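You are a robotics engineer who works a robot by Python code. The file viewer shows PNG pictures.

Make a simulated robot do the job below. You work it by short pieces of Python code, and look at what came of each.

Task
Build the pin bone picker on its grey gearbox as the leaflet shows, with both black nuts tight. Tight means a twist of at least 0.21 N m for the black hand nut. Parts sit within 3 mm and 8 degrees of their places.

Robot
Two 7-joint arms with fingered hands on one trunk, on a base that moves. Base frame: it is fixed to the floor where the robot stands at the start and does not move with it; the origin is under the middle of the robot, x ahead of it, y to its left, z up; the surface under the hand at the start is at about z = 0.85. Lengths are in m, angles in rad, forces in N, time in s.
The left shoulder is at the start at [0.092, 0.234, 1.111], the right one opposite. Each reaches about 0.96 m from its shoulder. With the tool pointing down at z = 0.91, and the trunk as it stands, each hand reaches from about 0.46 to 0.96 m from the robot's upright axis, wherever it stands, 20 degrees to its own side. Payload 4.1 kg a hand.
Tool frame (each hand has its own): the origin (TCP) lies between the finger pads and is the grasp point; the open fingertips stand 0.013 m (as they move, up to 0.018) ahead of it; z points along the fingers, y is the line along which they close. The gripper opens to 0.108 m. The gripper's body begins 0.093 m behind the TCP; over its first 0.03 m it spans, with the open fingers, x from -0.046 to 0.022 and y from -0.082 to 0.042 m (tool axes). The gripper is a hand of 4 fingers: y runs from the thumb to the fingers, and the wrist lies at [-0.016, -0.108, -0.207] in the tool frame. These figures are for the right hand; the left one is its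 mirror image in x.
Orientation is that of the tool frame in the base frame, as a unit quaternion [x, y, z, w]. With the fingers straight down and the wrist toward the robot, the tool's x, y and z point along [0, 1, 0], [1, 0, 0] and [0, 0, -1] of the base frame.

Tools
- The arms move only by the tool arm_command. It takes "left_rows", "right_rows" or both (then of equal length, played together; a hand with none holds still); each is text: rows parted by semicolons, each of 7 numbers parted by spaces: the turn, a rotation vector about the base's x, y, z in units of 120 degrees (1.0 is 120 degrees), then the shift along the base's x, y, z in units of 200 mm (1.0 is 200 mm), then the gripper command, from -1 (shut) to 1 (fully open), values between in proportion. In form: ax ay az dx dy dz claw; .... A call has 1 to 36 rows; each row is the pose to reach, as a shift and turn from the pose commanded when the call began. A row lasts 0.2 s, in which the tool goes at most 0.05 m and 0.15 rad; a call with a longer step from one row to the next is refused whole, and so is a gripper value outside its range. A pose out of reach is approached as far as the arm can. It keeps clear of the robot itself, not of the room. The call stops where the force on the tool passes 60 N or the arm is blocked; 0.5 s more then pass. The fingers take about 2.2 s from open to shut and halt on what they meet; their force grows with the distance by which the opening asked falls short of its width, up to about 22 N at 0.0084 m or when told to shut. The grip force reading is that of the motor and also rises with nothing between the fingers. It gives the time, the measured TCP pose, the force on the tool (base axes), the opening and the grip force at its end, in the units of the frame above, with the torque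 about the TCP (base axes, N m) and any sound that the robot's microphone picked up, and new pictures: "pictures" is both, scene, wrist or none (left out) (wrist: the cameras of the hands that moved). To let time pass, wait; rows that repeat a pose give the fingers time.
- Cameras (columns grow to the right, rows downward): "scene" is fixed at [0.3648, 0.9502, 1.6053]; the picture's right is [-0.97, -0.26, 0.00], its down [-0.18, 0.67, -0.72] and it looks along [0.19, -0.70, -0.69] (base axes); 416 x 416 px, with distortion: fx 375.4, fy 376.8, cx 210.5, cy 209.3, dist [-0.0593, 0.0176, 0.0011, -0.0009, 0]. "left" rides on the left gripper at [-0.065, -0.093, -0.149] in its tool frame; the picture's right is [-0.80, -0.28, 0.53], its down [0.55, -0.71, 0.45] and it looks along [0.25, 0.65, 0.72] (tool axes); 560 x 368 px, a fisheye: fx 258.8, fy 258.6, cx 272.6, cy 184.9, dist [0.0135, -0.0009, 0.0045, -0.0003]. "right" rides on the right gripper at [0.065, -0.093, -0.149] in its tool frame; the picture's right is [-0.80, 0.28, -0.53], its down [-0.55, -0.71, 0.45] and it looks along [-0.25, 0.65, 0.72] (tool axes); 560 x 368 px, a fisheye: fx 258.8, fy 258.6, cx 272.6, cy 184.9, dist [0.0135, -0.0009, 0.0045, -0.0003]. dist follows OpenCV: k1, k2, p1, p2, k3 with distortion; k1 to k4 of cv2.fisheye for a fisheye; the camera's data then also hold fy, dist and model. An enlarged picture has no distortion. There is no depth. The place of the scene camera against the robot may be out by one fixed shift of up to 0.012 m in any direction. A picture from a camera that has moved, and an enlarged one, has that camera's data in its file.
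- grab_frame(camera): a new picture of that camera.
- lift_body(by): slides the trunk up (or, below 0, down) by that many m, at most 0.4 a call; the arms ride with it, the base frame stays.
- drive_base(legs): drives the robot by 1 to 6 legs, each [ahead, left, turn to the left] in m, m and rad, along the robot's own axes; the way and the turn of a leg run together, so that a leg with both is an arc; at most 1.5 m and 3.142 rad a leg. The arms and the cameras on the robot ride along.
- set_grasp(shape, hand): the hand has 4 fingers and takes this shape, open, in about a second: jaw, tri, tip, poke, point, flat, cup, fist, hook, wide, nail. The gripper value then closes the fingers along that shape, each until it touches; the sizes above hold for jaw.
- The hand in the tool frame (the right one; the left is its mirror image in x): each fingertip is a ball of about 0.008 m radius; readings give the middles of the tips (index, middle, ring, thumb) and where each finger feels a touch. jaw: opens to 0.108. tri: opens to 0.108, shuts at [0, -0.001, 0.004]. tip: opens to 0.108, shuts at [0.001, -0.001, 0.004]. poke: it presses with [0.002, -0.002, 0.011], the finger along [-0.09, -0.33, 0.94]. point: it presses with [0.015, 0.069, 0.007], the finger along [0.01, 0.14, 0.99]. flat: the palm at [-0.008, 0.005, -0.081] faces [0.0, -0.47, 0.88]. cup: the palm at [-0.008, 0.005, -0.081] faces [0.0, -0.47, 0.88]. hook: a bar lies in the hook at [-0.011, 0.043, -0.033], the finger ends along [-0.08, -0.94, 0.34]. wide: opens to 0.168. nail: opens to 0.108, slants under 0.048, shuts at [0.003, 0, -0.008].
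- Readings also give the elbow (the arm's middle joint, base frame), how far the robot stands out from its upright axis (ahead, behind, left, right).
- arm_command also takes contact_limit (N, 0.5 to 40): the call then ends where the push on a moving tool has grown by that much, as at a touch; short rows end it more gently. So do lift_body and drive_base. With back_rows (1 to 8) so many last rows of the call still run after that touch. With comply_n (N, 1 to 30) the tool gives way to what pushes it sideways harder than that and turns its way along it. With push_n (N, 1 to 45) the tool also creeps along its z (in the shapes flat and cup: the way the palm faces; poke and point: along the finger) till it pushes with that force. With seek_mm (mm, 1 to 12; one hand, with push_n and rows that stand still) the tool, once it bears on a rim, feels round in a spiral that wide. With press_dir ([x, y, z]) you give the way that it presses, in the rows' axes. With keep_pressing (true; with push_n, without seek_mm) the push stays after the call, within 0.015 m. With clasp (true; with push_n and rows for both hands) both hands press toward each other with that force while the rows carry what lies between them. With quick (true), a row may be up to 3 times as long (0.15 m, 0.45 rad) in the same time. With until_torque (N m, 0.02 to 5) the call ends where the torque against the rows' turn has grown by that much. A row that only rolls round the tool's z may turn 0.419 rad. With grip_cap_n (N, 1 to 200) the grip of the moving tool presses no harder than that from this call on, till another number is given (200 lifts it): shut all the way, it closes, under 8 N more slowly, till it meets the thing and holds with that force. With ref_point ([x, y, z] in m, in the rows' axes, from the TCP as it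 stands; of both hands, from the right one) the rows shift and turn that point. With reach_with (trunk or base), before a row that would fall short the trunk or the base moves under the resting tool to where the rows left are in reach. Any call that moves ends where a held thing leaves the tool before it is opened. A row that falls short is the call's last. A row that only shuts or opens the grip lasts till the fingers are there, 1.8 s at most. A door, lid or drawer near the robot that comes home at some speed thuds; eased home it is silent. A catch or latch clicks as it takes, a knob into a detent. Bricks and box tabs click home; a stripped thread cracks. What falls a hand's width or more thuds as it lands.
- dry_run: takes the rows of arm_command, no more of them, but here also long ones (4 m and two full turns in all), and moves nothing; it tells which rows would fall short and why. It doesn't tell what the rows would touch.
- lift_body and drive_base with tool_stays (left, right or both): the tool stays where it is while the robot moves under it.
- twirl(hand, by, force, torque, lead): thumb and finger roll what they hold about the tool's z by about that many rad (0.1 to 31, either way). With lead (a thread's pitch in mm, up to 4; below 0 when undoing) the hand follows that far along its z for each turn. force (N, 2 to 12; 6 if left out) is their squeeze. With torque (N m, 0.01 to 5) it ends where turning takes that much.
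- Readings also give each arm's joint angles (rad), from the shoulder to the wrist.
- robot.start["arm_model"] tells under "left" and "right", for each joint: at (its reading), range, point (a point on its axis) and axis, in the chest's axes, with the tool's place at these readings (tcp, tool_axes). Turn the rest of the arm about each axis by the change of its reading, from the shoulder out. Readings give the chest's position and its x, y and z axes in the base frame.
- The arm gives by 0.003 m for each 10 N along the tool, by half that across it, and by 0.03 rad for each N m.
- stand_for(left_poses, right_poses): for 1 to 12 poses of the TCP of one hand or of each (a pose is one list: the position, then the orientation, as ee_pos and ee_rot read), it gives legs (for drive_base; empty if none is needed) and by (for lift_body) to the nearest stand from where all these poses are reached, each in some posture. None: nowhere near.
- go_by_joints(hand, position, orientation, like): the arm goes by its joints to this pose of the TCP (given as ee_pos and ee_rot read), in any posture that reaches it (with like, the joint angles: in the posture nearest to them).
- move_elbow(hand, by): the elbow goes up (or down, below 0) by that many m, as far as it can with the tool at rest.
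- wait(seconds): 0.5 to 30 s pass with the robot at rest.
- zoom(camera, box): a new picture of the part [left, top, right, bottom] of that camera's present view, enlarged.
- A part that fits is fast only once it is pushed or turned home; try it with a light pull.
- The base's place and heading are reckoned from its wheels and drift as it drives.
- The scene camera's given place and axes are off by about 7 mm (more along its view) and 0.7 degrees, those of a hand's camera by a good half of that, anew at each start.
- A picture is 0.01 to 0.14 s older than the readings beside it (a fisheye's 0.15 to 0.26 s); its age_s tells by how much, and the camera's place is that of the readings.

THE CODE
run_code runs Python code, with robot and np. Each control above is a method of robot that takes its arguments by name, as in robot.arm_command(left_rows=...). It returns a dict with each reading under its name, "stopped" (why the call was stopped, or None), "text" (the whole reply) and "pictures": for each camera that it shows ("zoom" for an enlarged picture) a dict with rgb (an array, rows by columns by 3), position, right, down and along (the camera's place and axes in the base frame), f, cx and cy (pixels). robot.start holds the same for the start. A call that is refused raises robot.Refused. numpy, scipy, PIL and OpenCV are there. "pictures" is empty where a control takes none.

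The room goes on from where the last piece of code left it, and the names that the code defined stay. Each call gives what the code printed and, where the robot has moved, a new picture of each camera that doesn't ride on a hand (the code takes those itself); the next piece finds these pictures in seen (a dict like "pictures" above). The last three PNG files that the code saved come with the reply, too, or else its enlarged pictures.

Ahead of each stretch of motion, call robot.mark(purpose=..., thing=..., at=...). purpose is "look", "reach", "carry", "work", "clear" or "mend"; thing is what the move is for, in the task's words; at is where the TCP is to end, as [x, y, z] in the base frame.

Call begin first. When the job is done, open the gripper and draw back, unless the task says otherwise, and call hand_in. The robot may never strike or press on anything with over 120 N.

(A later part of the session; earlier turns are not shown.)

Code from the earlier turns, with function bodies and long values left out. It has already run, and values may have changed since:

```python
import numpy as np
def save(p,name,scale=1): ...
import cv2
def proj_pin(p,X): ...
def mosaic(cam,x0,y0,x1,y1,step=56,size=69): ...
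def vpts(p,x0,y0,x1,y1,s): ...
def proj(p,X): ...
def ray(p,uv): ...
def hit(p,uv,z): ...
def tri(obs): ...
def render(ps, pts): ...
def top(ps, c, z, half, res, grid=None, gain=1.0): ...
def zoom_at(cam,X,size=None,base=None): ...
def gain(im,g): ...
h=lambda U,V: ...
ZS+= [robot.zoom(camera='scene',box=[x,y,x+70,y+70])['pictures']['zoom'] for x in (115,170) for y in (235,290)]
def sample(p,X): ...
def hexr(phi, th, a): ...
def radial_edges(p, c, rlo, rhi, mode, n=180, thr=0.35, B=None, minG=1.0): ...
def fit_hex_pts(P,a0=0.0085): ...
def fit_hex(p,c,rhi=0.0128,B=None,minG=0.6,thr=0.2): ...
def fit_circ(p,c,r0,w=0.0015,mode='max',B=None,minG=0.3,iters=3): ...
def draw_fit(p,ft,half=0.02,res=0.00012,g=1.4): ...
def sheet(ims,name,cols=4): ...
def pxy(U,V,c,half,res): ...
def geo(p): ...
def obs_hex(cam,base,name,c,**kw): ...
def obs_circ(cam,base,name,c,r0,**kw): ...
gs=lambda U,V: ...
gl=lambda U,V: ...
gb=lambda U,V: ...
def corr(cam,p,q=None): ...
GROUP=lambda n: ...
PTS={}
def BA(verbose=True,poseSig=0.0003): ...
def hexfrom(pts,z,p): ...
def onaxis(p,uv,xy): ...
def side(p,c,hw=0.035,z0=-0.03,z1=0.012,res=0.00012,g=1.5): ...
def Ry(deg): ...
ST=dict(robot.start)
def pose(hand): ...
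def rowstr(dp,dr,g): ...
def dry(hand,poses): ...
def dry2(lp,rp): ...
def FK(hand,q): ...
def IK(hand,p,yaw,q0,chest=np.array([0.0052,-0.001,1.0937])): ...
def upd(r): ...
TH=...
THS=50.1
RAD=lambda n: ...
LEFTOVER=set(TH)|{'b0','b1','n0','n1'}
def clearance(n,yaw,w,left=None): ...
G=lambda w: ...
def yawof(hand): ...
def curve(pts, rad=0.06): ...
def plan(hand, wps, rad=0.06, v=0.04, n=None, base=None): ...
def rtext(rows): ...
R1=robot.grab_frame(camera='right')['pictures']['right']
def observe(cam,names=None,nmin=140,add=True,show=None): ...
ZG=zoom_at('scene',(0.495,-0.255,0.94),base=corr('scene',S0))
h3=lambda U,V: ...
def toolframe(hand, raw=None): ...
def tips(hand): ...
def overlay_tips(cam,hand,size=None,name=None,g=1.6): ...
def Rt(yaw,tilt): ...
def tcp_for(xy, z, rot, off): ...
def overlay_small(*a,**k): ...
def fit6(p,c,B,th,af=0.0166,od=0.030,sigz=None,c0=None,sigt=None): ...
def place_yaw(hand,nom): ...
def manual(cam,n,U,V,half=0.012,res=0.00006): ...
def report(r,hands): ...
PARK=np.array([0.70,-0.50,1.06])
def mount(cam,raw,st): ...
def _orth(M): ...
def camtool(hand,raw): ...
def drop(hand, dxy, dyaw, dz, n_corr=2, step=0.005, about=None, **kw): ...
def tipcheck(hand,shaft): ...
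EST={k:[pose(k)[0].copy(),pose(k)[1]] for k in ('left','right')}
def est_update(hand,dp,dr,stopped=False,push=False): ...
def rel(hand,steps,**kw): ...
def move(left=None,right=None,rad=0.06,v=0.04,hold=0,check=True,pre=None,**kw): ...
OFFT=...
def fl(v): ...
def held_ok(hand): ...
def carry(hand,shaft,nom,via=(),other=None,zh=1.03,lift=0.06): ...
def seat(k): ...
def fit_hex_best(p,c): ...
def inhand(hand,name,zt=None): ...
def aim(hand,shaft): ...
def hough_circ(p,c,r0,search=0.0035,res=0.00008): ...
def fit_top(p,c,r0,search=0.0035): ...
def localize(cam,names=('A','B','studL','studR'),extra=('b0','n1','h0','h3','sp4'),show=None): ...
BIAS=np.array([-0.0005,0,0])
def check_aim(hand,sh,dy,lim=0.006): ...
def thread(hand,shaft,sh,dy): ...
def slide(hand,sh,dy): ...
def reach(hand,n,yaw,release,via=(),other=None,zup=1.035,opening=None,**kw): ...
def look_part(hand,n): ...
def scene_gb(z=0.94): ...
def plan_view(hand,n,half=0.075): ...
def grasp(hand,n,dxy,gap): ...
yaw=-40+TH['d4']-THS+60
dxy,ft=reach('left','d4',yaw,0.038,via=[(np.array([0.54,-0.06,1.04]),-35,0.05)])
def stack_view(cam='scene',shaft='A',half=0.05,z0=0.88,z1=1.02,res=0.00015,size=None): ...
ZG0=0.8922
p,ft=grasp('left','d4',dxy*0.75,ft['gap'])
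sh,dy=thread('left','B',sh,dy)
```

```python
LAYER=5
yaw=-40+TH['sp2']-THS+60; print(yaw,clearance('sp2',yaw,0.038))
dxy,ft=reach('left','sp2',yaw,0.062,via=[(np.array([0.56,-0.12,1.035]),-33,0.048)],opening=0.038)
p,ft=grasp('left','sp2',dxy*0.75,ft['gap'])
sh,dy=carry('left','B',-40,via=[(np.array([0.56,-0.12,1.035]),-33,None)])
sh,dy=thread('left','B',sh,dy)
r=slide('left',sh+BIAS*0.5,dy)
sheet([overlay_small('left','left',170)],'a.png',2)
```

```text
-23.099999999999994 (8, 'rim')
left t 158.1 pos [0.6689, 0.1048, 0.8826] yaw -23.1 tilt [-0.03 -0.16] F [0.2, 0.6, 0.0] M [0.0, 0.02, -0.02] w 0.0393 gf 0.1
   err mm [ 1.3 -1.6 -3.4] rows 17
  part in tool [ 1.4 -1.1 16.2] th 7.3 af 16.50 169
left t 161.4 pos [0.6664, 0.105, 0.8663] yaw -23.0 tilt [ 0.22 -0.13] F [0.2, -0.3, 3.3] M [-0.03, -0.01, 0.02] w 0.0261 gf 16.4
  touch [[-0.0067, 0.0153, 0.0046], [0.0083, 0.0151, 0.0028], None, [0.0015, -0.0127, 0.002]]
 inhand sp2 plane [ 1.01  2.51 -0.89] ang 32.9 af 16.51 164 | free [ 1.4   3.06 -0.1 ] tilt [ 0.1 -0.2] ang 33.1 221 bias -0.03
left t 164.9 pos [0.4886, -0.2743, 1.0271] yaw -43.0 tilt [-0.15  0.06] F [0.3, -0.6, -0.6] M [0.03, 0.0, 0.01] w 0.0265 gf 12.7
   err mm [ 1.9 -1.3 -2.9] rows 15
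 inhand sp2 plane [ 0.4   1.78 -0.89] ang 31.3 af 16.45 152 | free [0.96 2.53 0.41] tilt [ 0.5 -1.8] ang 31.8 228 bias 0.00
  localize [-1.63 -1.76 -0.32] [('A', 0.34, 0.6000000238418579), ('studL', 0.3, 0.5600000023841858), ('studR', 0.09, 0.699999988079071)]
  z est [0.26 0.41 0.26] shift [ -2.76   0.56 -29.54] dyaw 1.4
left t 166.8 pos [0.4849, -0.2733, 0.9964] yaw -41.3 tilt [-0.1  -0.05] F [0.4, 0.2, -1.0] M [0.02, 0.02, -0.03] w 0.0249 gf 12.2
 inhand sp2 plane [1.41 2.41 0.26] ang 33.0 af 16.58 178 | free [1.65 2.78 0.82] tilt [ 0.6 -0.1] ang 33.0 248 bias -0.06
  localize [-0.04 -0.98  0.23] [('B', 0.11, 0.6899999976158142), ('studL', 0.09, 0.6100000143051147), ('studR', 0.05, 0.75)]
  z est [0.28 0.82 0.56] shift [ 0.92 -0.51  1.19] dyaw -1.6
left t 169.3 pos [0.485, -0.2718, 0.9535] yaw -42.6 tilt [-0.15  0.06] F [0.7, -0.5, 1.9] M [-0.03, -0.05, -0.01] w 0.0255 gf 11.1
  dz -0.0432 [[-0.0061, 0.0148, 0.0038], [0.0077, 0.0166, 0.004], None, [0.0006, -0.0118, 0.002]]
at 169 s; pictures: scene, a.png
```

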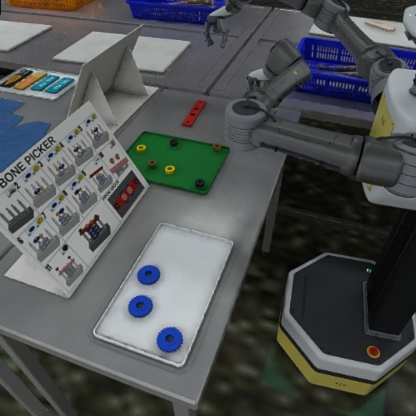

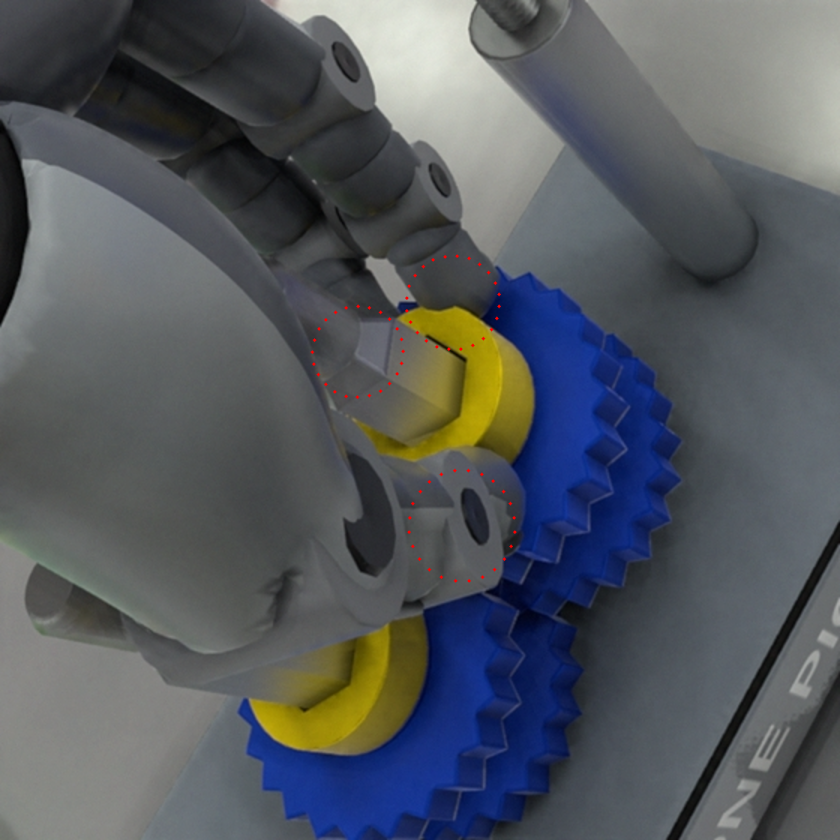

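```python
yaw=-40+TH['d3']-THS; print(yaw,clearance('d3',yaw,0.063))
dxy,ft=reach('left','d3',yaw,0.038,via=[(np.array([0.54,-0.10,1.04]),-46,0.05)],opening=0.063)
p,ft=grasp('left','d3',dxy*0.75,ft['gap'])
sh,dy=carry('left','A',-40,via=[(np.array([0.54,-0.06,1.04]),-45,None),(np.array([0.51,-0.17,1.038]),-41,None)])
sh,dy=thread('left','A',sh,dy)
r=slide('left',sh+BIAS*0.5,dy)
sheet([overlay_small('left','left',170)],'a.png',2)
```

```text
-65.5 (9, 'd1')
left t 175.8 pos [0.6291, 0.4624, 0.8873] yaw -65.3 tilt [-0.31 -0.19] F [0.4, 1.1, 0.2] M [-0.01, -0.03, 0.0] w 0.0622 gf 0.1
   err mm [-1.9  0.3  1.3] rows 25
  part in tool [ 1.8 -0.1 19.7] th 24.6 af 16.57 175
left t 178.5 pos [0.6305, 0.4622, 0.867] yaw -65.3 tilt [-0.17 -0.27] F [1.3, -0.2, 4.4] M [-0.11, -0.02, 0.03] w 0.0492 gf 10.0
  touch [[-0.0096, 0.0305, 0.008], [0.0078, 0.029, 0.0045], None, [0.0022, -0.0259, 0.0028]]
 inhand d3 plane [ 1.53  1.36 -0.7 ] ang 30.3 af 16.66 166 | free [ 1.84  1.77 -0.09] tilt [-0.3 -0.2] ang 30.4 343 bias -0.06
left t 183.4 pos [0.4931, -0.2302, 1.0278] yaw -40.5 tilt [-0.05  0.1 ] F [0.3, 0.0, -0.3] M [-0.02, 0.0, 0.02] w 0.0494 gf 9.7
   err mm [-2.  -0.1 -2.2] rows 22
 inhand d3 plane [ 1.68  1.09 -0.7 ] ang 30.2 af 16.56 180 | free [2.26 1.87 0.49] tilt [ 0.2 -0. ] ang 30.1 348 bias -0.07
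  localize [ 0.2  -1.46  0.04] [('B', 0.01, 0.699999988079071), ('studL', 0.06, 0.5099999904632568), ('studR', 0.07, 0.6800000071525574), ('b0', 0.31, 0.800000011920929), ('h3', 0.37, 0.9200000166893005)]
  z est [-0.02 -0.31 -0.31] shift [  0.96  -0.58 -30.5 ] dyaw 0.4
left t 185.3 pos [0.4961, -0.2314, 0.9961] yaw -40.0 tilt [-0.15  0.06] F [-0.6, 0.0, 0.5] M [-0.01, 0.03, -0.03] w 0.0494 gf 9.6
 inhand d3 plane [ 1.87  1.34 -0.31] ang 30.2 af 16.60 180 | free [2.22 1.81 0.4 ] tilt [ 0.3 -0. ] ang 30.0 356 bias -0.06
  localize [-0.3  -2.28 -0.26] [('A', 0.01, 0.7099999785423279), ('B', 0.05, 0.7300000190734863), ('studR', 0.05, 0.6299999952316284), ('b0', 0.23, 0.7599999904632568), ('h3', 0.13, 0.9200000166893005)]
  z est [ 0.   -0.4  -0.01] shift [-1.41  0.79  1.96] dyaw 0.1
left t 187.6 pos [0.4948, -0.2315, 0.953] yaw -40.0 tilt [-0.15  0.06] F [0.0, 0.7, 0.8] M [-0.01, -0.01, 0.0] w 0.049 gf 8.3
  dz -0.0425 [[-0.0076, 0.0267, 0.0053], [0.0083, 0.0287, 0.0043], None, [0.0029, -0.0255, 0.0032]]
at 188 s; pictures: scene, a.png
```

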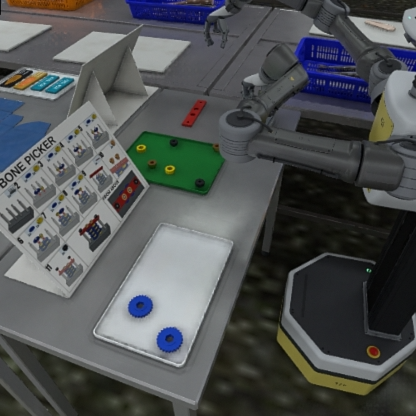

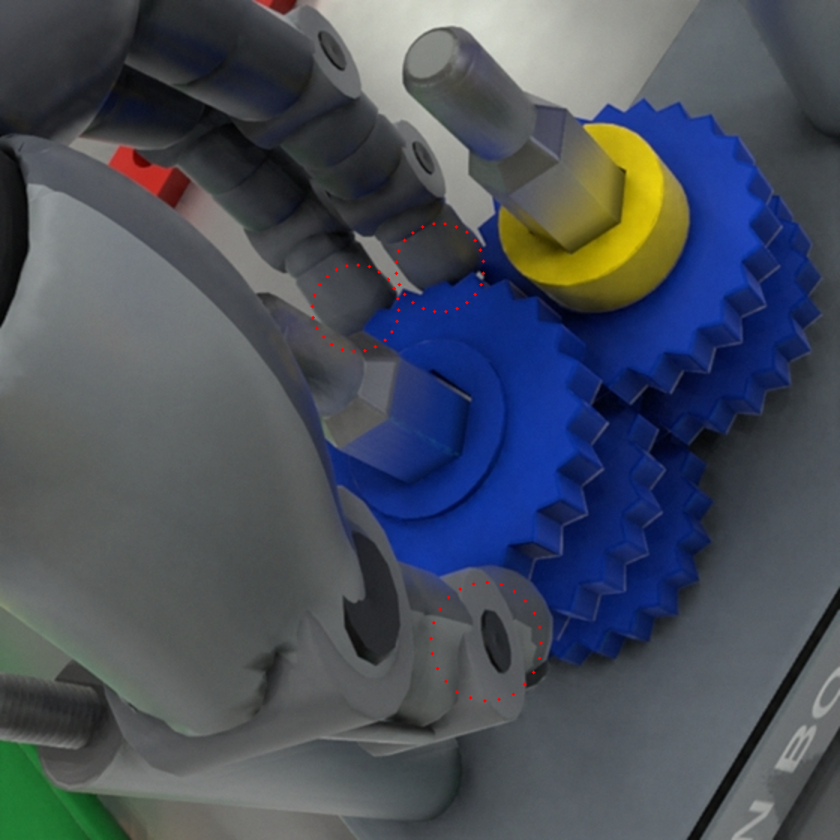

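```python
LAYER=6; LEFTOVER-={'d1','sp6'}
yaw=-40+TH['sp3']-THS; print(yaw,clearance('sp3',yaw,0.039))
dxy,ft=reach('left','sp3',yaw,0.062,via=[(np.array([0.57,-0.125,1.035]),-42,0.048)])
p,ft=grasp('left','sp3',dxy*0.75,ft['gap'])
sh,dy=carry('left','A',-40,via=[(np.array([0.57,-0.125,1.035]),-42,None)])
sh,dy=thread('left','A',sh,dy)
r=slide('left',sh+BIAS*0.5,dy)
sheet([overlay_small('left','left',170)],'a.png',2)
```

```text
-45.7 (12, 'b1')
left t 192.0 pos [0.7114, 0.0645, 0.8859] yaw -45.6 tilt [0. 0.] F [-0.6, 0.0, 0.2] M [0.03, 0.02, -0.01] w 0.0388 gf 0.1
   err mm [-1.3  1.3 -0.1] rows 15
  part in tool [-0.4  0.9 19.2] th 44.5 af 16.31 168
left t 195.1 pos [0.7119, 0.0641, 0.8665] yaw -45.6 tilt [ 0.15 -0.06] F [-0.1, 1.2, 3.2] M [-0.05, -0.02, 0.03] w 0.0258 gf 13.6
  touch [[-0.0061, 0.0154, 0.0048], [0.0071, 0.0161, 0.004], None, [0.0001, -0.0133, 0.0015]]
 inhand sp3 plane [ 1.92  2.26 -0.38] ang 32.3 af 16.63 150 | free [ 1.86  2.14 -0.44] tilt [ 0.7 -1.7] ang 32.6 206 bias -0.02
left t 198.4 pos [0.4911, -0.2296, 1.03] yaw -42.2 tilt [0.1  0.05] F [0.8, -0.4, -1.2] M [0.0, 0.01, 0.01] w 0.0243 gf 9.5
   err mm [-3.1  0.1  0. ] rows 14
 inhand sp3 plane [ 1.89  1.62 -0.38] ang 32.6 af 16.55 165 | free [2.23 2.08 0.4 ] tilt [ 0.5 -0.6] ang 32.7 221 bias -0.03
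  localize [ 0.18 -1.55 -0.72] [('B', 0.06, 0.699999988079071), ('studL', 0.07, 0.6899999976158142), ('studR', 0.12, 0.6200000047683716), ('b0', 0.11, 0.75), ('h3', 0.2, 0.9200000166893005)]
  z est [-0.1   0.4  -0.08] shift [  2.12  -0.91 -31.96] dyaw -0.5
left t 200.5 pos [0.4947, -0.2306, 0.9919] yaw -42.7 tilt [-0.26  0.01] F [0.6, 0.3, 0.2] M [0.0, 0.0, 0.01] w 0.0243 gf 10.0
 inhand sp3 plane [ 2.02  1.76 -0.08] ang 32.8 af 16.60 180 | free [2.21 2.04 0.36] tilt [ 0.5 -0.3] ang 33.0 252 bias -0.05
  localize [ 0.2   0.63 -0.13] [('A', 0.1, 0.7099999785423279), ('B', 0.08, 0.7300000190734863), ('studL', 0.12, 0.6899999976158142), ('studR', 0.06, 0.6499999761581421), ('b0', 0.54, 0.7900000214576721), ('h3', 0.83, 0.9200000166893005)]
  z est [-0.23  0.36  0.22] shift [-1.55 -0.63  5.42] dyaw -0.1
left t 202.2 pos [0.4938, -0.2297, 0.967] yaw -42.7 tilt [-0.15  0.06] F [1.2, 1.8, 0.2] M [0.04, -0.01, -0.01] w 0.0251 gf 11.0
  dz -0.0270 [[-0.0059, 0.0137, 0.0037], [0.009, 0.0157, 0.0042], None, [0.0009, -0.0127, 0.0032]]
at 202 s; pictures: scene, a.png
```

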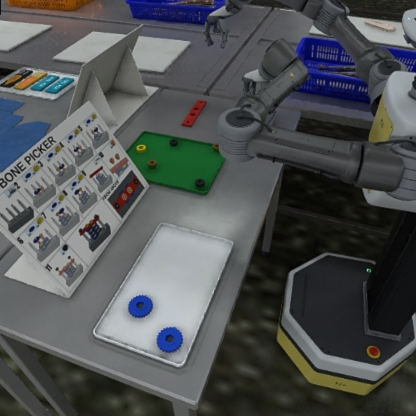

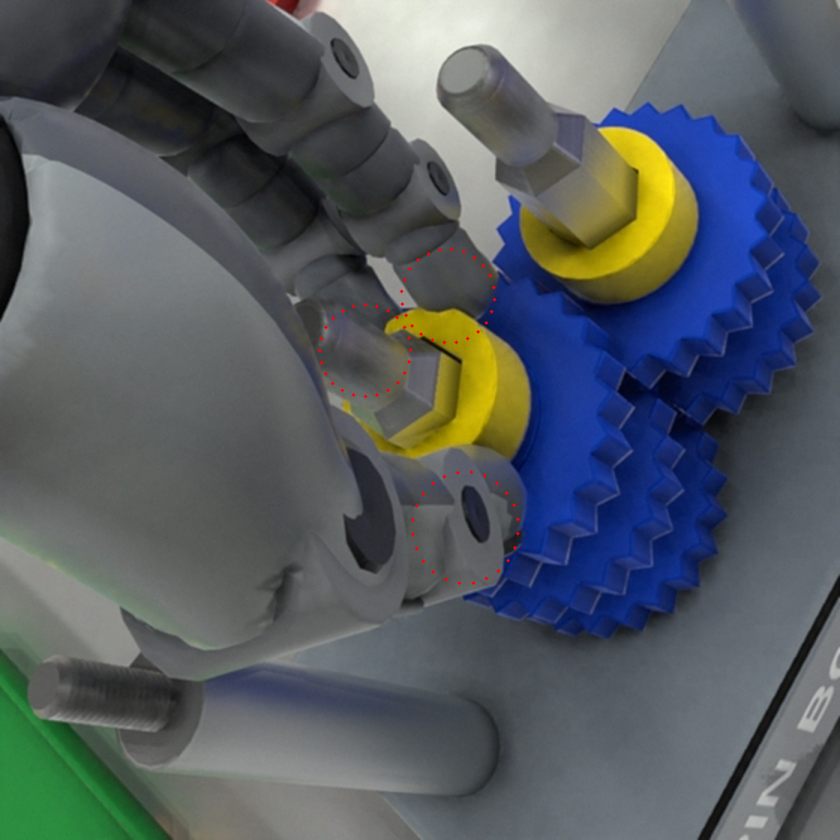

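```python
yaw=-40+TH['d5']-THS+60; print(yaw,clearance('d5',yaw,0.064))
dxy,ft=reach('left','d5',yaw,0.038,via=[(np.array([0.54,-0.10,1.04]),-40,0.05)])
sv=stack_view(shaft='A')
p,ft=grasp('left','d5',dxy*0.75,ft['gap'])
sh,dy=carry('left','B',-40,via=[(np.array([0.54,-0.06,1.04]),-37,None),(np.array([0.505,-0.21,1.038]),-39,None)])
sh,dy=thread('left','B',sh,dy)
r=slide('left',sh+BIAS*0.5,dy)
sheet([overlay_small('left','left',170),sv],'a.png',2)
```

```text
-27.099999999999994 (18, 'rim')
left t 209.2 pos [0.6208, 0.5481, 0.8876] yaw -27.2 tilt [0.17 0.37] F [-0.1, -0.5, 0.1] M [0.03, -0.03, 0.02] w 0.0623 gf 0.1
   err mm [2.4 1.5 1.6] rows 25
  part in tool [ 0.2 -0.8 20. ] th 2.8 af 16.67 180
left t 211.9 pos [0.6191, 0.5466, 0.8674] yaw -27.2 tilt [0.33 0.34] F [-0.3, -0.6, 2.4] M [-0.04, -0.07, -0.01] w 0.0496 gf 9.7
  touch [[-0.0097, 0.0284, 0.0068], [0.0083, 0.0286, 0.0043], None, [0.0028, -0.0264, 0.0033]]
 inhand d5 plane [ 2.07  1.48 -0.82] ang 30.4 af 16.61 179 | free [2.52 2.1  0.1 ] tilt [ 0.2 -0.2] ang 30.5 340 bias -0.07
left t 218.2 pos [0.488, -0.2748, 1.0252] yaw -40.1 tilt [0.1  0.05] F [0.6, 0.3, -0.1] M [0.0, 0.0, -0.01] w 0.0496 gf 9.3
   err mm [ 1.3 -0.2 -4.8] rows 25
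 inhand d5 plane [ 2.11  1.05 -0.82] ang 30.7 af 16.53 178 | free [2.78 1.96 0.55] tilt [0.4 0.5] ang 30.5 341 bias -0.07
  localize [-1.16 -0.51  0.51] [('studL', 0.24, 0.5699999928474426), ('studR', 0.21, 0.6800000071525574), ('b0', 0.6, 0.8799999952316284)]
  z est [ 0.18 -0.25 -0.25] shift [ -1.52  -0.73 -29.08] dyaw -0.3
left t 220.1 pos [0.4865, -0.2747, 0.9953] yaw -40.6 tilt [0.06 0.15] F [0.1, 0.4, 0.2] M [0.0, 0.01, 0.0] w 0.0494 gf 8.5
 inhand d5 plane [ 2.34  1.49 -0.24] ang 30.7 af 16.57 173 | free [2.76 2.04 0.58] tilt [0.5 0.4] ang 30.3 349 bias -0.05
  localize [-0.68 -1.42 -0.08] [('B', 0.11, 0.7300000190734863), ('studL', 0.17, 0.6000000238418579), ('studR', 0.1, 0.699999988079071), ('b0', 0.55, 0.8899999856948853)]
  z est [ 0.42 -0.22  0.06] shift [ 0.04 -0.06  2.1 ] dyaw 0.1
left t 222.0 pos [0.4864, -0.2766, 0.9654] yaw -40.6 tilt [0. 0.] F [-2.0, 1.0, 0.5] M [0.01, 0.03, 0.02] w 0.0495 gf 8.8
  dz -0.0303 [[-0.0082, 0.0258, 0.0042], [0.0077, 0.0278, 0.0033], None, [0.0027, -0.0272, 0.003]]
at 222 s; pictures: scene, a.png
```

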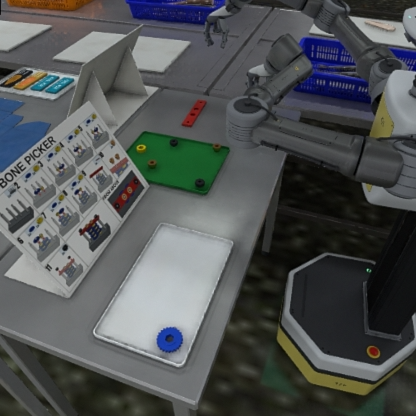

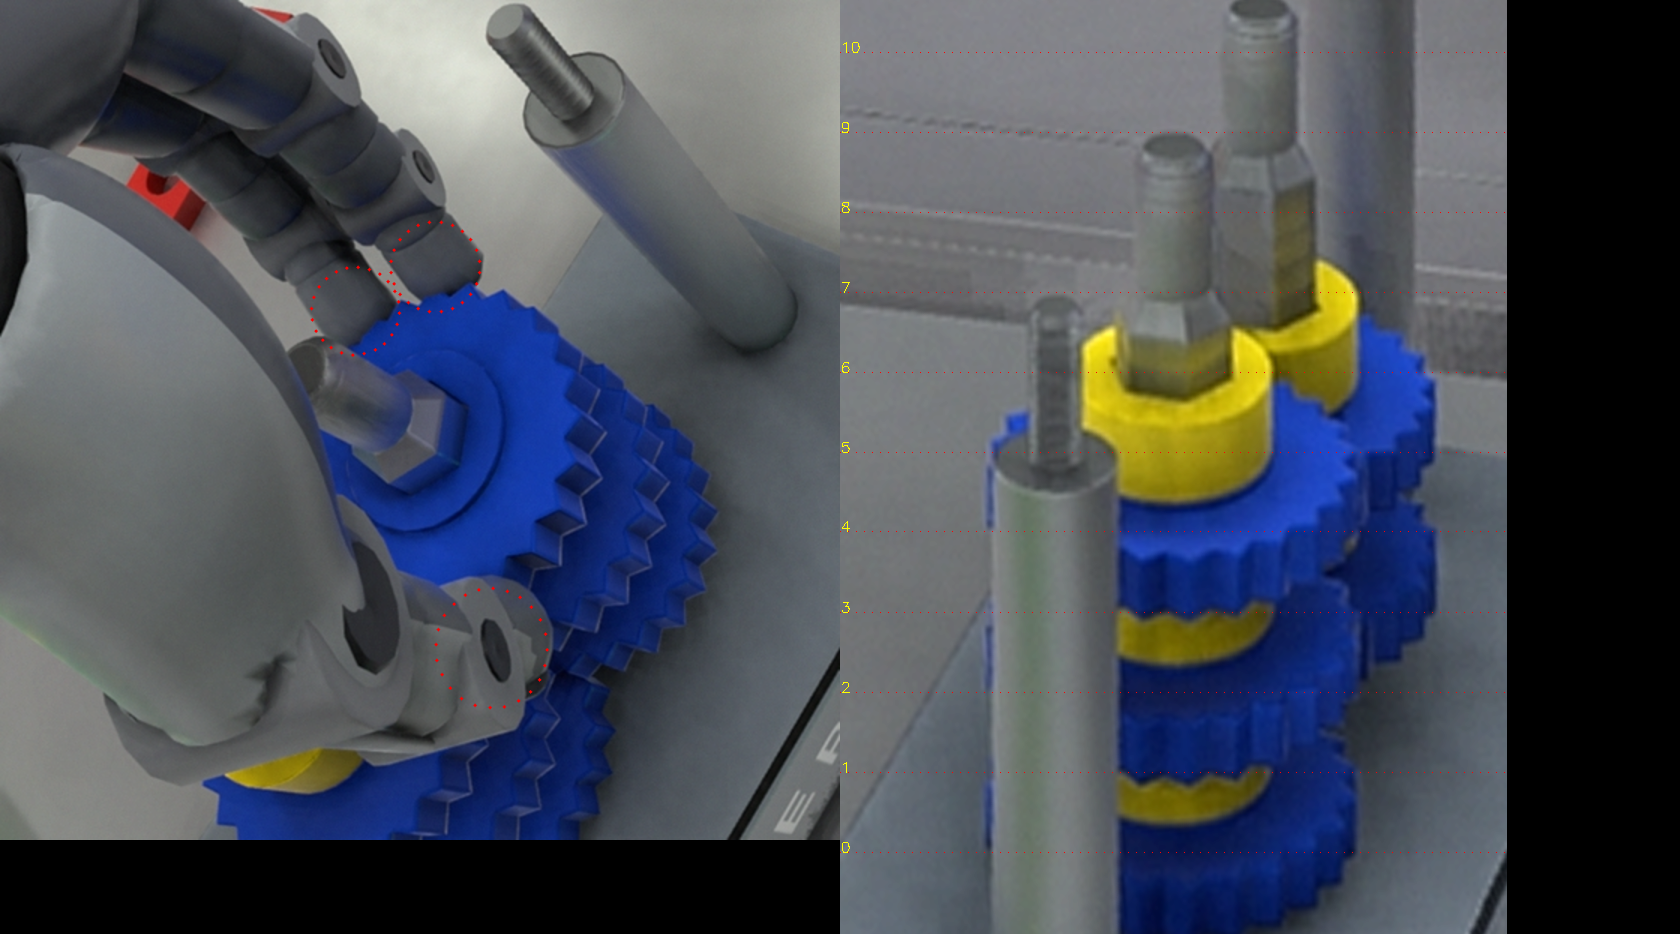

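```python
q=np.array([1.567,0.318,-0.976,0.583,-2.443,1.534,-1.888]); t,Rr,pts=FK('right',q); ch=np.array([0.0048,0.0013,1.0965]); print(t+ch,pts+ch)
zc=corr('scene',ZG)
for U,V in ((445,30),(1000,50),(760,128)):
    print(onaxis(zc,h3(U,V),(pts[3]+ch)[:2]),onaxis(zc,h3(U,V),(pts[3]+ch)[:2]+[0,0.05]))
for y in (-60,-45,-15,0,30,45,60):
    print(y,clearance('sp5',y,0.037),dry('right',[((0.80,-0.2,1.03),(y-22)/2),((0.8466,-0.0236,0.935),y),((0.8466,-0.0236,0.866),y)]).split('\n')[0][:150], IK('right',np.array([0.8466,-0.0236,0.866]),y,np.array(ST['right_joint angles'])))
```

```text
[ 0.8413 -0.0786  0.9326] [[ 0.0705 -0.1635  1.0972]
 [ 0.0921 -0.2307  1.118 ]
 [ 0.207  -0.2328  1.1187]
 [ 0.4755 -0.2075  1.1293]
 [ 0.5816 -0.1789  1.1391]
 [ 0.7489 -0.0157  1.1383]
 [ 0.7736 -0.0385  1.0947]]
[ 0.5303 -0.1991  1.0834] [ 0.5228 -0.1502  1.1052]
[ 0.4318 -0.2104  1.0855] [ 0.4284 -0.1606  1.1074]
[ 0.4728 -0.2077  1.0675] [ 0.4677 -0.1583  1.0902]
-60 (9, 'rim') right hand would fall short: row 2, 3 (row 2: the arm would meet the other arm; short by 0.144 m and 0.227 rad; no clear posture reaches the last pose (array([ 1.6574, -0.0272, -1.8732, -0.0196, -1.5871,  1.3982, -1.7237]), np.float64(-0.05449141138716014), array([ 0.445 , -0.0814,  1.0937]))
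-45 (6, 'rim') right hand would fall short: row 2, 3 (row 2: the arm would meet the other arm; short by 0.124 m and 0.122 rad; the last pose is in reach with the tru (array([ 1.6498, -0.0119, -1.8213, -0.0179, -1.5988,  1.2757, -1.9597]), np.float64(-0.05282566103280215), array([ 0.4471, -0.0864,  1.0942]))
-15 (4, 'rim') right hand would fall short: row 2, 3 (row 2: the arm would meet the other arm; short by 0.093 m and 0.017 rad; another posture of the arm reaches the (array([ 1.6381,  0.3256, -1.6056,  0.5904, -1.7815,  1.0415, -2.1491]), np.float64(0.5554616645327858), array([ 0.4752, -0.2044,  1.1353]))
0 (5, 'rim') right hand would fall short: row 2, 3 (row 2: the arm would meet the other arm; short by 0.071 m and 0.07 rad; another posture of the arm reaches the  (array([ 1.6047,  0.3986, -1.5692,  0.6611, -1.7045,  0.9148, -2.4288]), np.float64(0.5731418530789578), array([ 0.4764, -0.2349,  1.1318]))
30 (5, 'rim') right hand would fall short: row 2, 3 (row 2: the arm would meet the other arm; short by 0.083 m and 0.175 rad; another posture of the arm reaches the (array([ 1.4545,  0.4198, -1.2409,  0.5768, -1.5495,  0.8785, -3.2653]), np.float64(-0.26328688015434976), array([ 0.4749, -0.2593,  1.0863]))
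45 (7, 'rim') right hand would fall short: row 2, 3 (row 2: joint 7 at its end (1 is at the shoulder); short by 0.149 m and 0.419 rad; another posture of the arm re (array([ 1.41  ,  0.3385, -0.9819,  0.3912, -1.5319,  0.991 , -3.7454]), np.float64(-0.7434306702136055), array([ 0.474 , -0.236 ,  1.0679]))
60 (12, 'rim') right hand would fall short: row 1, 2, 3 (row 1: joint 7 at its end (1 is at the shoulder); short by 0.004 m and 0.017 rad; no clear posture reaches t (array([ 1.5901,  0.2314, -2.7995,  0.2447,  0.5786,  1.0186, -4.357 ]), np.float64(-1.355025753226525), array([ 0.4745, -0.2043,  1.0849]))
at 222 s; pictures: scene
```

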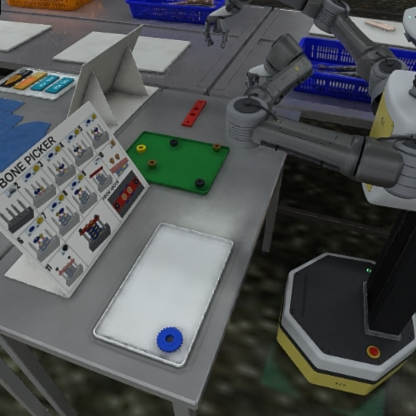

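```python
p=corr('right',R1); print(p['position'],PTS['sp5'])
sheet([top(p,(0.85,-0.04),z,0.06,0.00015,0.01,1.8) for z in (0.8554,0.8674)],'a.png',2)
print(tri([(corr('scene',ZS[0]),proj(corr('scene',ZS[0]),PTS['sp5'])),(p,proj(p,PTS['sp5']))]))
for y in (-45,-40,-35,-30,-15,0):
    print(y,dry2([((0.49,-0.276,1.04),-40),((0.54,0.3,1.0),-45),((0.53,0.6,0.93),-51),((0.53,0.6,0.93),-51)],[(PARK,-22),((0.80,-0.2,1.03),(y-22)/2),((0.8466,-0.0236,0.935),y),((0.8466,-0.0236,0.866),y)]).split('\n')[0::2][-1][:200],dry2([((0.49,-0.276,1.04),-40),((0.54,0.3,1.0),-45),((0.53,0.6,0.93),-51),((0.53,0.6,0.93),-51)],[(PARK,-22),((0.80,-0.2,1.03),(y-22)/2),((0.8466,-0.0236,0.935),y),((0.8466,-0.0236,0.866),y)]).count('short'))
```

```text
[0.8209 0.0389 1.0778] [ 0.8466 -0.0236  0.8674]
(array([ 0.8466, -0.0236,  0.8674]), array([0., 0.]))
-45 right fingertips at the last pose, as now bent (base frame): [[0.872, -0.035, 0.862], [0.858, -0.049, 0.862], [0.822, -0.037, 0.926], [0.825, -0.004, 0.863]] 2
-40 right fingertips at the last pose, as now bent (base frame): [[0.873, -0.033, 0.862], [0.86, -0.048, 0.862], [0.823, -0.039, 0.926], [0.823, -0.006, 0.863]] 0
-35 right fingertips at the last pose, as now bent (base frame): [[0.874, -0.03, 0.862], [0.862, -0.046, 0.862], [0.825, -0.041, 0.926], [0.822, -0.008, 0.863]] 0
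-30 right fingertips at the last pose, as now bent (base frame): [[0.874, -0.028, 0.862], [0.864, -0.045, 0.862], [0.826, -0.043, 0.926], [0.821, -0.011, 0.863]] 0
-15 right fingertips at the last pose, as now bent (base frame): [[0.875, -0.02, 0.862], [0.869, -0.039, 0.862], [0.832, -0.047, 0.926], [0.818, -0.017, 0.863]] 0
0 right fingertips at the last pose, as now bent (base frame): [[0.873, -0.013, 0.862], [0.873, -0.033, 0.862], [0.839, -0.05, 0.926], [0.818, -0.025, 0.863]] 0
at 222 s; pictures: scene, a.png
```

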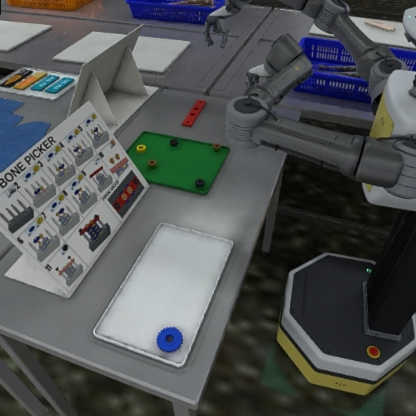

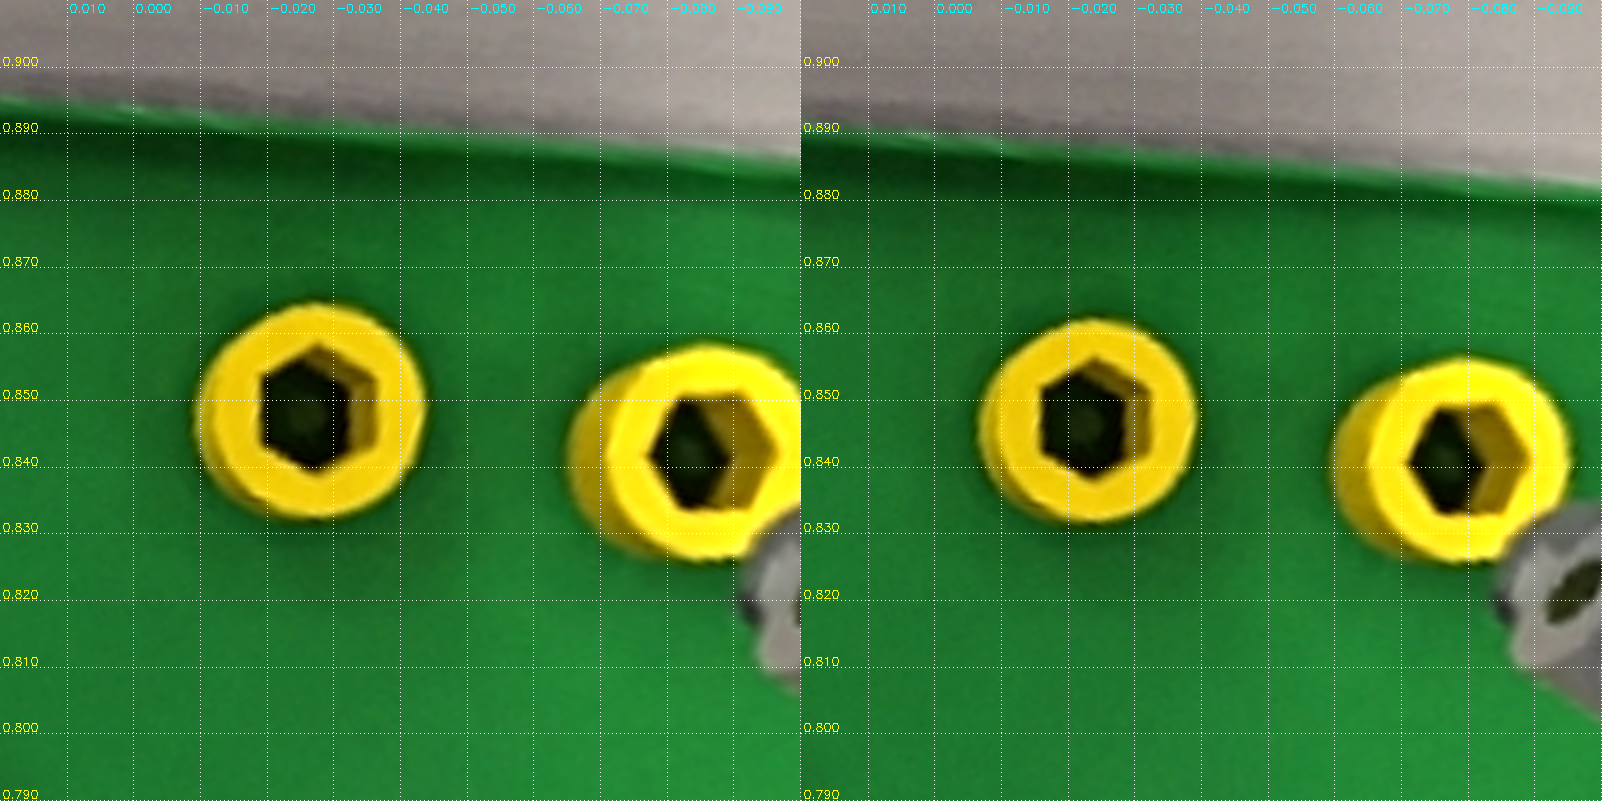

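```python
LAYER=7
yL=-40+TH['d6']-THS; yR=-40+TH['sp5']-THS; print(yL,yR)
OFFT['right','s']=np.array([0.0,0.002,0.])
pR=tcp_for(PTS['sp5'],0.886,Ry(yR),OFFT['right','s'])
dxyL,ftL=reach('left','d6',yL,0.062,via=[(np.array([0.54,-0.10,1.04]),-42,0.062)],opening=0.062,other={'right':[(np.array([0.80,-0.25,1.03]),-26,0.037),(np.r_[pR[:2],0.935],yR,0.036),(pR,yR,None)]})
dxyR,ftR=look_part('right','sp5'); print(ST['right_elbow'],ST['right_joint angles'])
sheet([plan_view('left','d6'),plan_view('right','sp5')],'a.png',2)
```

```text
-51.4 -30.4
left t 229.7 pos [0.5299, 0.6075, 0.8853] yaw -51.6 tilt [-0.03 -0.25] F [-0.2, 0.1, 1.0] M [0.0, 0.04, 0.0] w 0.0618 gf 0.0
right t 229.7 pos [0.8441, -0.0208, 0.8864] yaw -30.4 tilt [ 0.01 -0.26] F [0.8, 0.1, 0.5] M [-0.02, -0.01, 0.02] w 0.0361 gf 0.2
   err mm [ 0.9  1.3 -0.7] rows 28
   err mm [-0.8  1.8  0.4] rows 28
  part in tool [ 0.8  0.3 17.3] th 38.6 af 16.65 176
  part in tool [-2.5  2.5 18.9] th 59.9 af 16.65 155
[0.4697, -0.1832, 1.1158] [1.613, 0.258, -1.218, 0.522, -2.19, 1.337, -1.979]
at 230 s; pictures: scene, a.png
```

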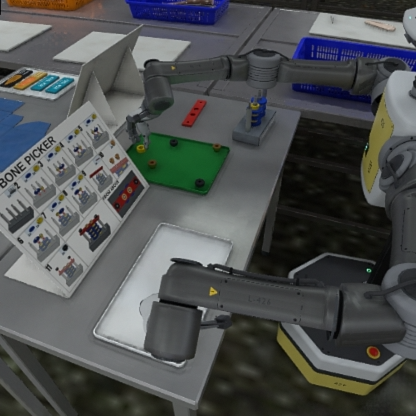

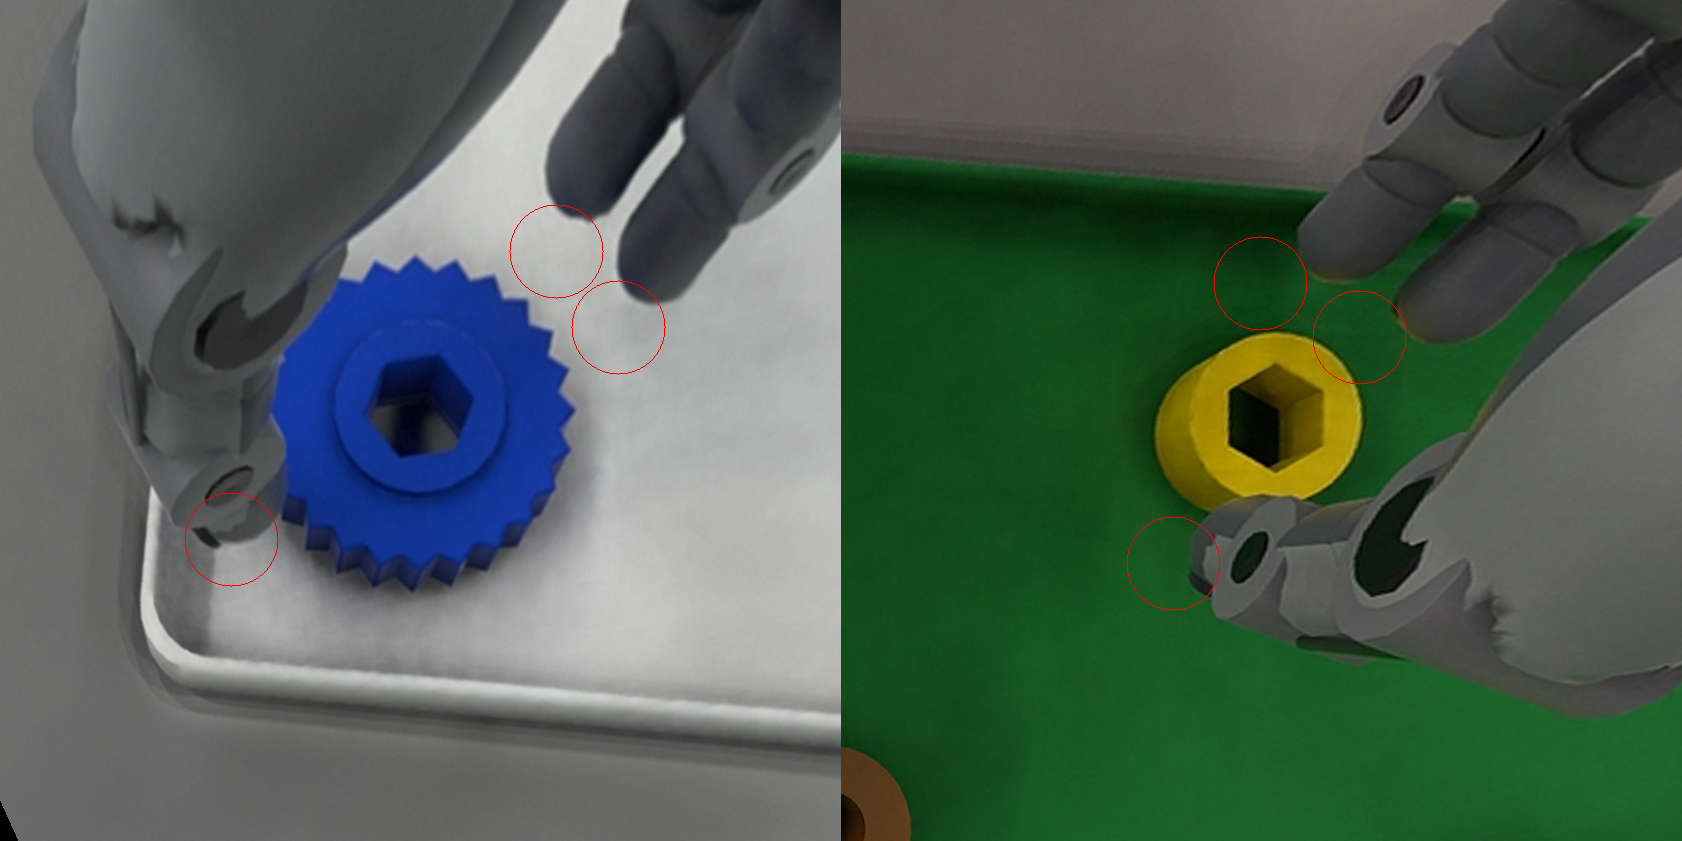

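```python
MR=pose('right')[1].as_matrix(); ML=pose('left')[1].as_matrix()
p,ft=grasp('right','sp5',(MR@np.array([-0.0023,0.0013,0]))[:2],ftR['gap']); print(ST['right_elbow'])
p,ft=grasp('left','d6',(ML@np.array([-0.0005,0.0018,0]))[:2],ftL['gap'])
sheet([overlay_small('left','left',150),overlay_small('right','right',150)],'a.png',2)
```

```text
right t 232.8 pos [0.845, -0.0245, 0.8663] yaw -30.4 tilt [ 0.11 -0.2 ] F [0.9, 0.4, 3.2] M [0.0, -0.1, 0.03] w 0.0249 gf 12.4
  touch [[0.0074, 0.0186, 0.0062], [-0.0068, 0.0141, 0.0029], None, [0.0002, -0.0116, 0.0034]]
 inhand sp5 plane [ 1.53  2.6  -0.05] ang 32.5 af 16.53 152 | free [1.36 2.73 0.14] tilt [ 0.9 -0.1] ang 32.2 226 bias -0.05
[0.4716, -0.1815, 1.1087]
left t 235.5 pos [0.53, 0.6047, 0.8666] yaw -51.6 tilt [-0.03 -0.25] F [-0.6, 0.1, 4.3] M [0.04, 0.04, 0.0] w 0.0506 gf 11.7
  touch [[-0.0069, 0.0278, 0.004], [0.0083, 0.0292, 0.0052], None, [0.0018, -0.0286, 0.0042]]
 inhand d6 plane [ 0.59  1.   -1.33] ang 30.5 af 16.57 172 | free [ 1.13  1.73 -0.22] tilt [ 0.1 -0.4] ang 30.6 344 bias -0.07
at 236 s; pictures: scene, a.png
```

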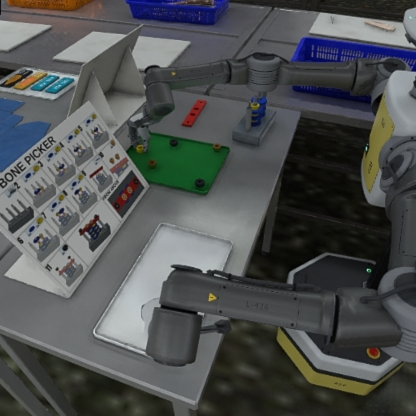

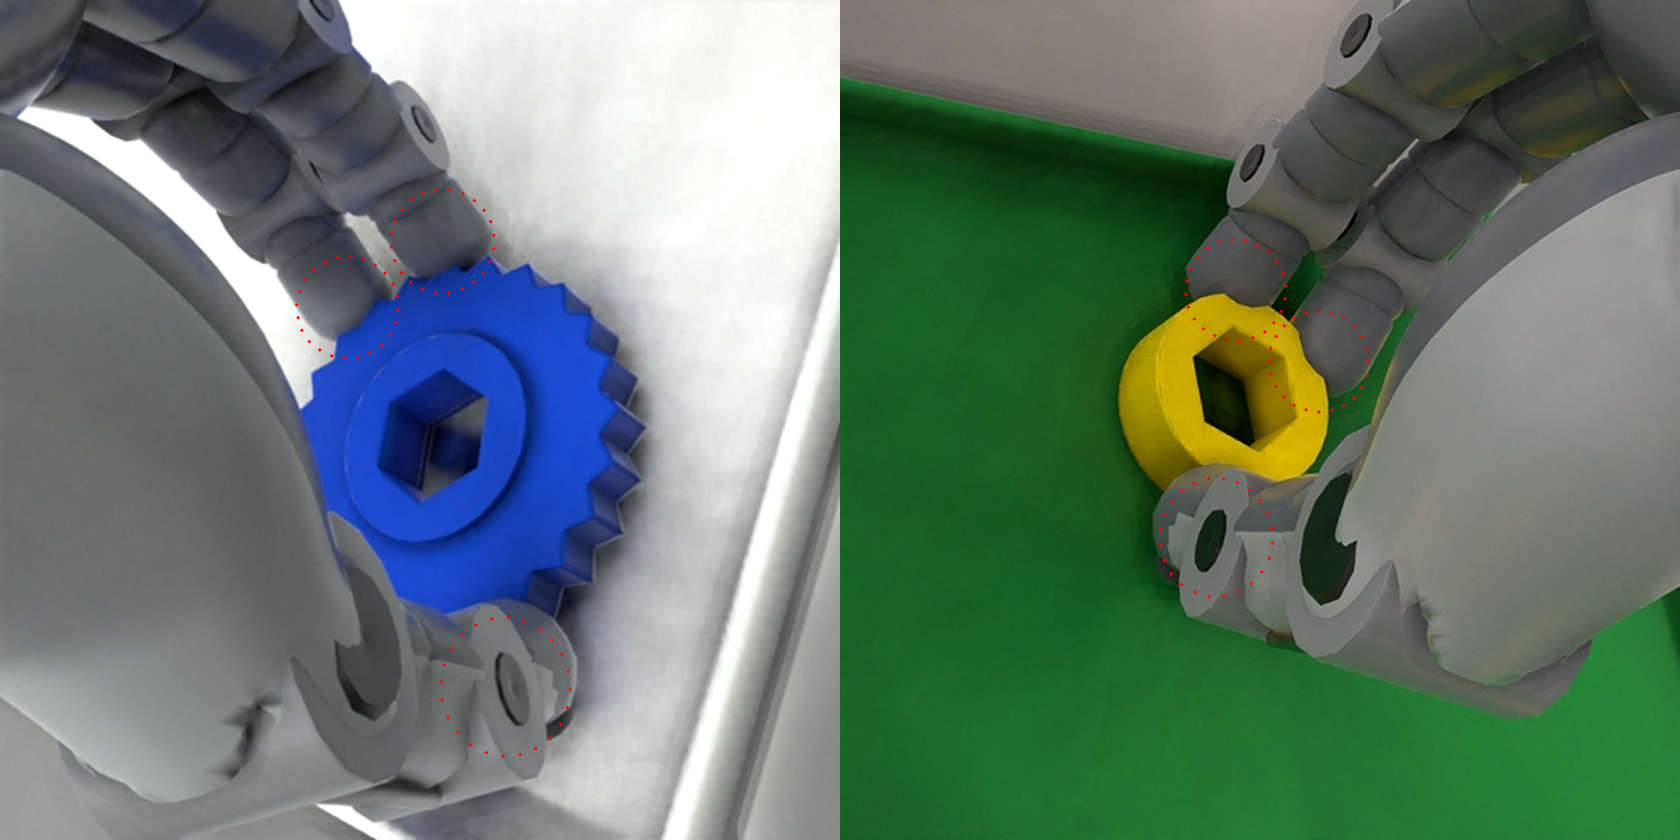

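```python
held_ok('left'); l0=EST['left'][0]
sh,dy=carry('right','B',-40,via=[(np.array([0.62,-0.20,1.045]),-38,None)],other={'left':[(l0+[0,0,0.06],yawof('left'),None),(np.array([0.56,0.16,1.02]),-43,None)]})
sh,dy=thread('right','B',sh,dy)
r=slide('right',sh,dy)
sheet([overlay_small('right','right',170)],'a.png',2)
```

```text
left t 239.8 pos [0.5575, 0.1617, 1.0202] yaw -42.8 tilt [-0.12 -0.3 ] F [-0.7, 0.7, -1.0] M [-0.01, -0.04, 0.01] w 0.0499 gf 9.9
right t 239.8 pos [0.4853, -0.2737, 1.0309] yaw -42.2 tilt [0.01 0.26] F [0.1, 0.3, 0.2] M [0.01, 0.02, 0.04] w 0.0247 gf 9.6
   err mm [-2.5  1.7  0.2] rows 15
   err mm [-0.9 -0.4  0.9] rows 15
 inhand sp5 plane [ 1.96  1.79 -0.05] ang 33.7 af 16.46 160 | free [1.67 2.14 0.54] tilt [ 1.3 -1.2] ang 33.0 255 bias -0.05
  localize [-1.2   1.05 -0.39] [('A', 0.14, 0.6700000166893005), ('studL', 0.09, 0.6899999976158142), ('b0', 0.33, 0.8600000143051147), ('h0', 0.5, 0.9300000071525574), ('h3', 0.4, 0.9399999976158142)]
  z est [1.04 0.54 0.54] shift [ -0.22   0.72 -33.12] dyaw -1.0
right t 241.9 pos [0.4861, -0.2723, 0.9922] yaw -43.5 tilt [0.01 0.26] F [0.9, 1.8, -0.4] M [-0.01, 0.01, 0.03] w 0.0246 gf 9.4
 inhand sp5 plane [1.35 2.32 0.54] ang 32.8 af 16.82 141 | free [1.5  2.09 0.28] tilt [ 0.9 -0.1] ang 32.6 238 bias -0.08
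  localize [-1.3  -1.25  0.45] [('A', 0.11, 0.800000011920929), ('B', 0.23, 0.8600000143051147), ('studL', 0.19, 0.699999988079071), ('b0', 0.56, 0.7799999713897705), ('h0', 0.78, 0.9300000071525574), ('h3', 0.89, 0.9399999976158142)]
  z est [-1.63  0.28  0.28] shift [-0.13 -1.82  4.9 ] dyaw 0.9
right t 243.2 pos [0.4847, -0.2746, 0.9764] yaw -42.6 tilt [-0.2   0.16] F [-1.1, -0.3, -0.3] M [-0.01, -0.01, -0.06] w 0.0252 gf 11.1
  dz -0.0155 [[0.0072, 0.0159, 0.0047], [-0.0058, 0.0143, 0.0046], None, [-0.0002, -0.0118, 0.0026]]
at 243 s; pictures: scene, a.png
```

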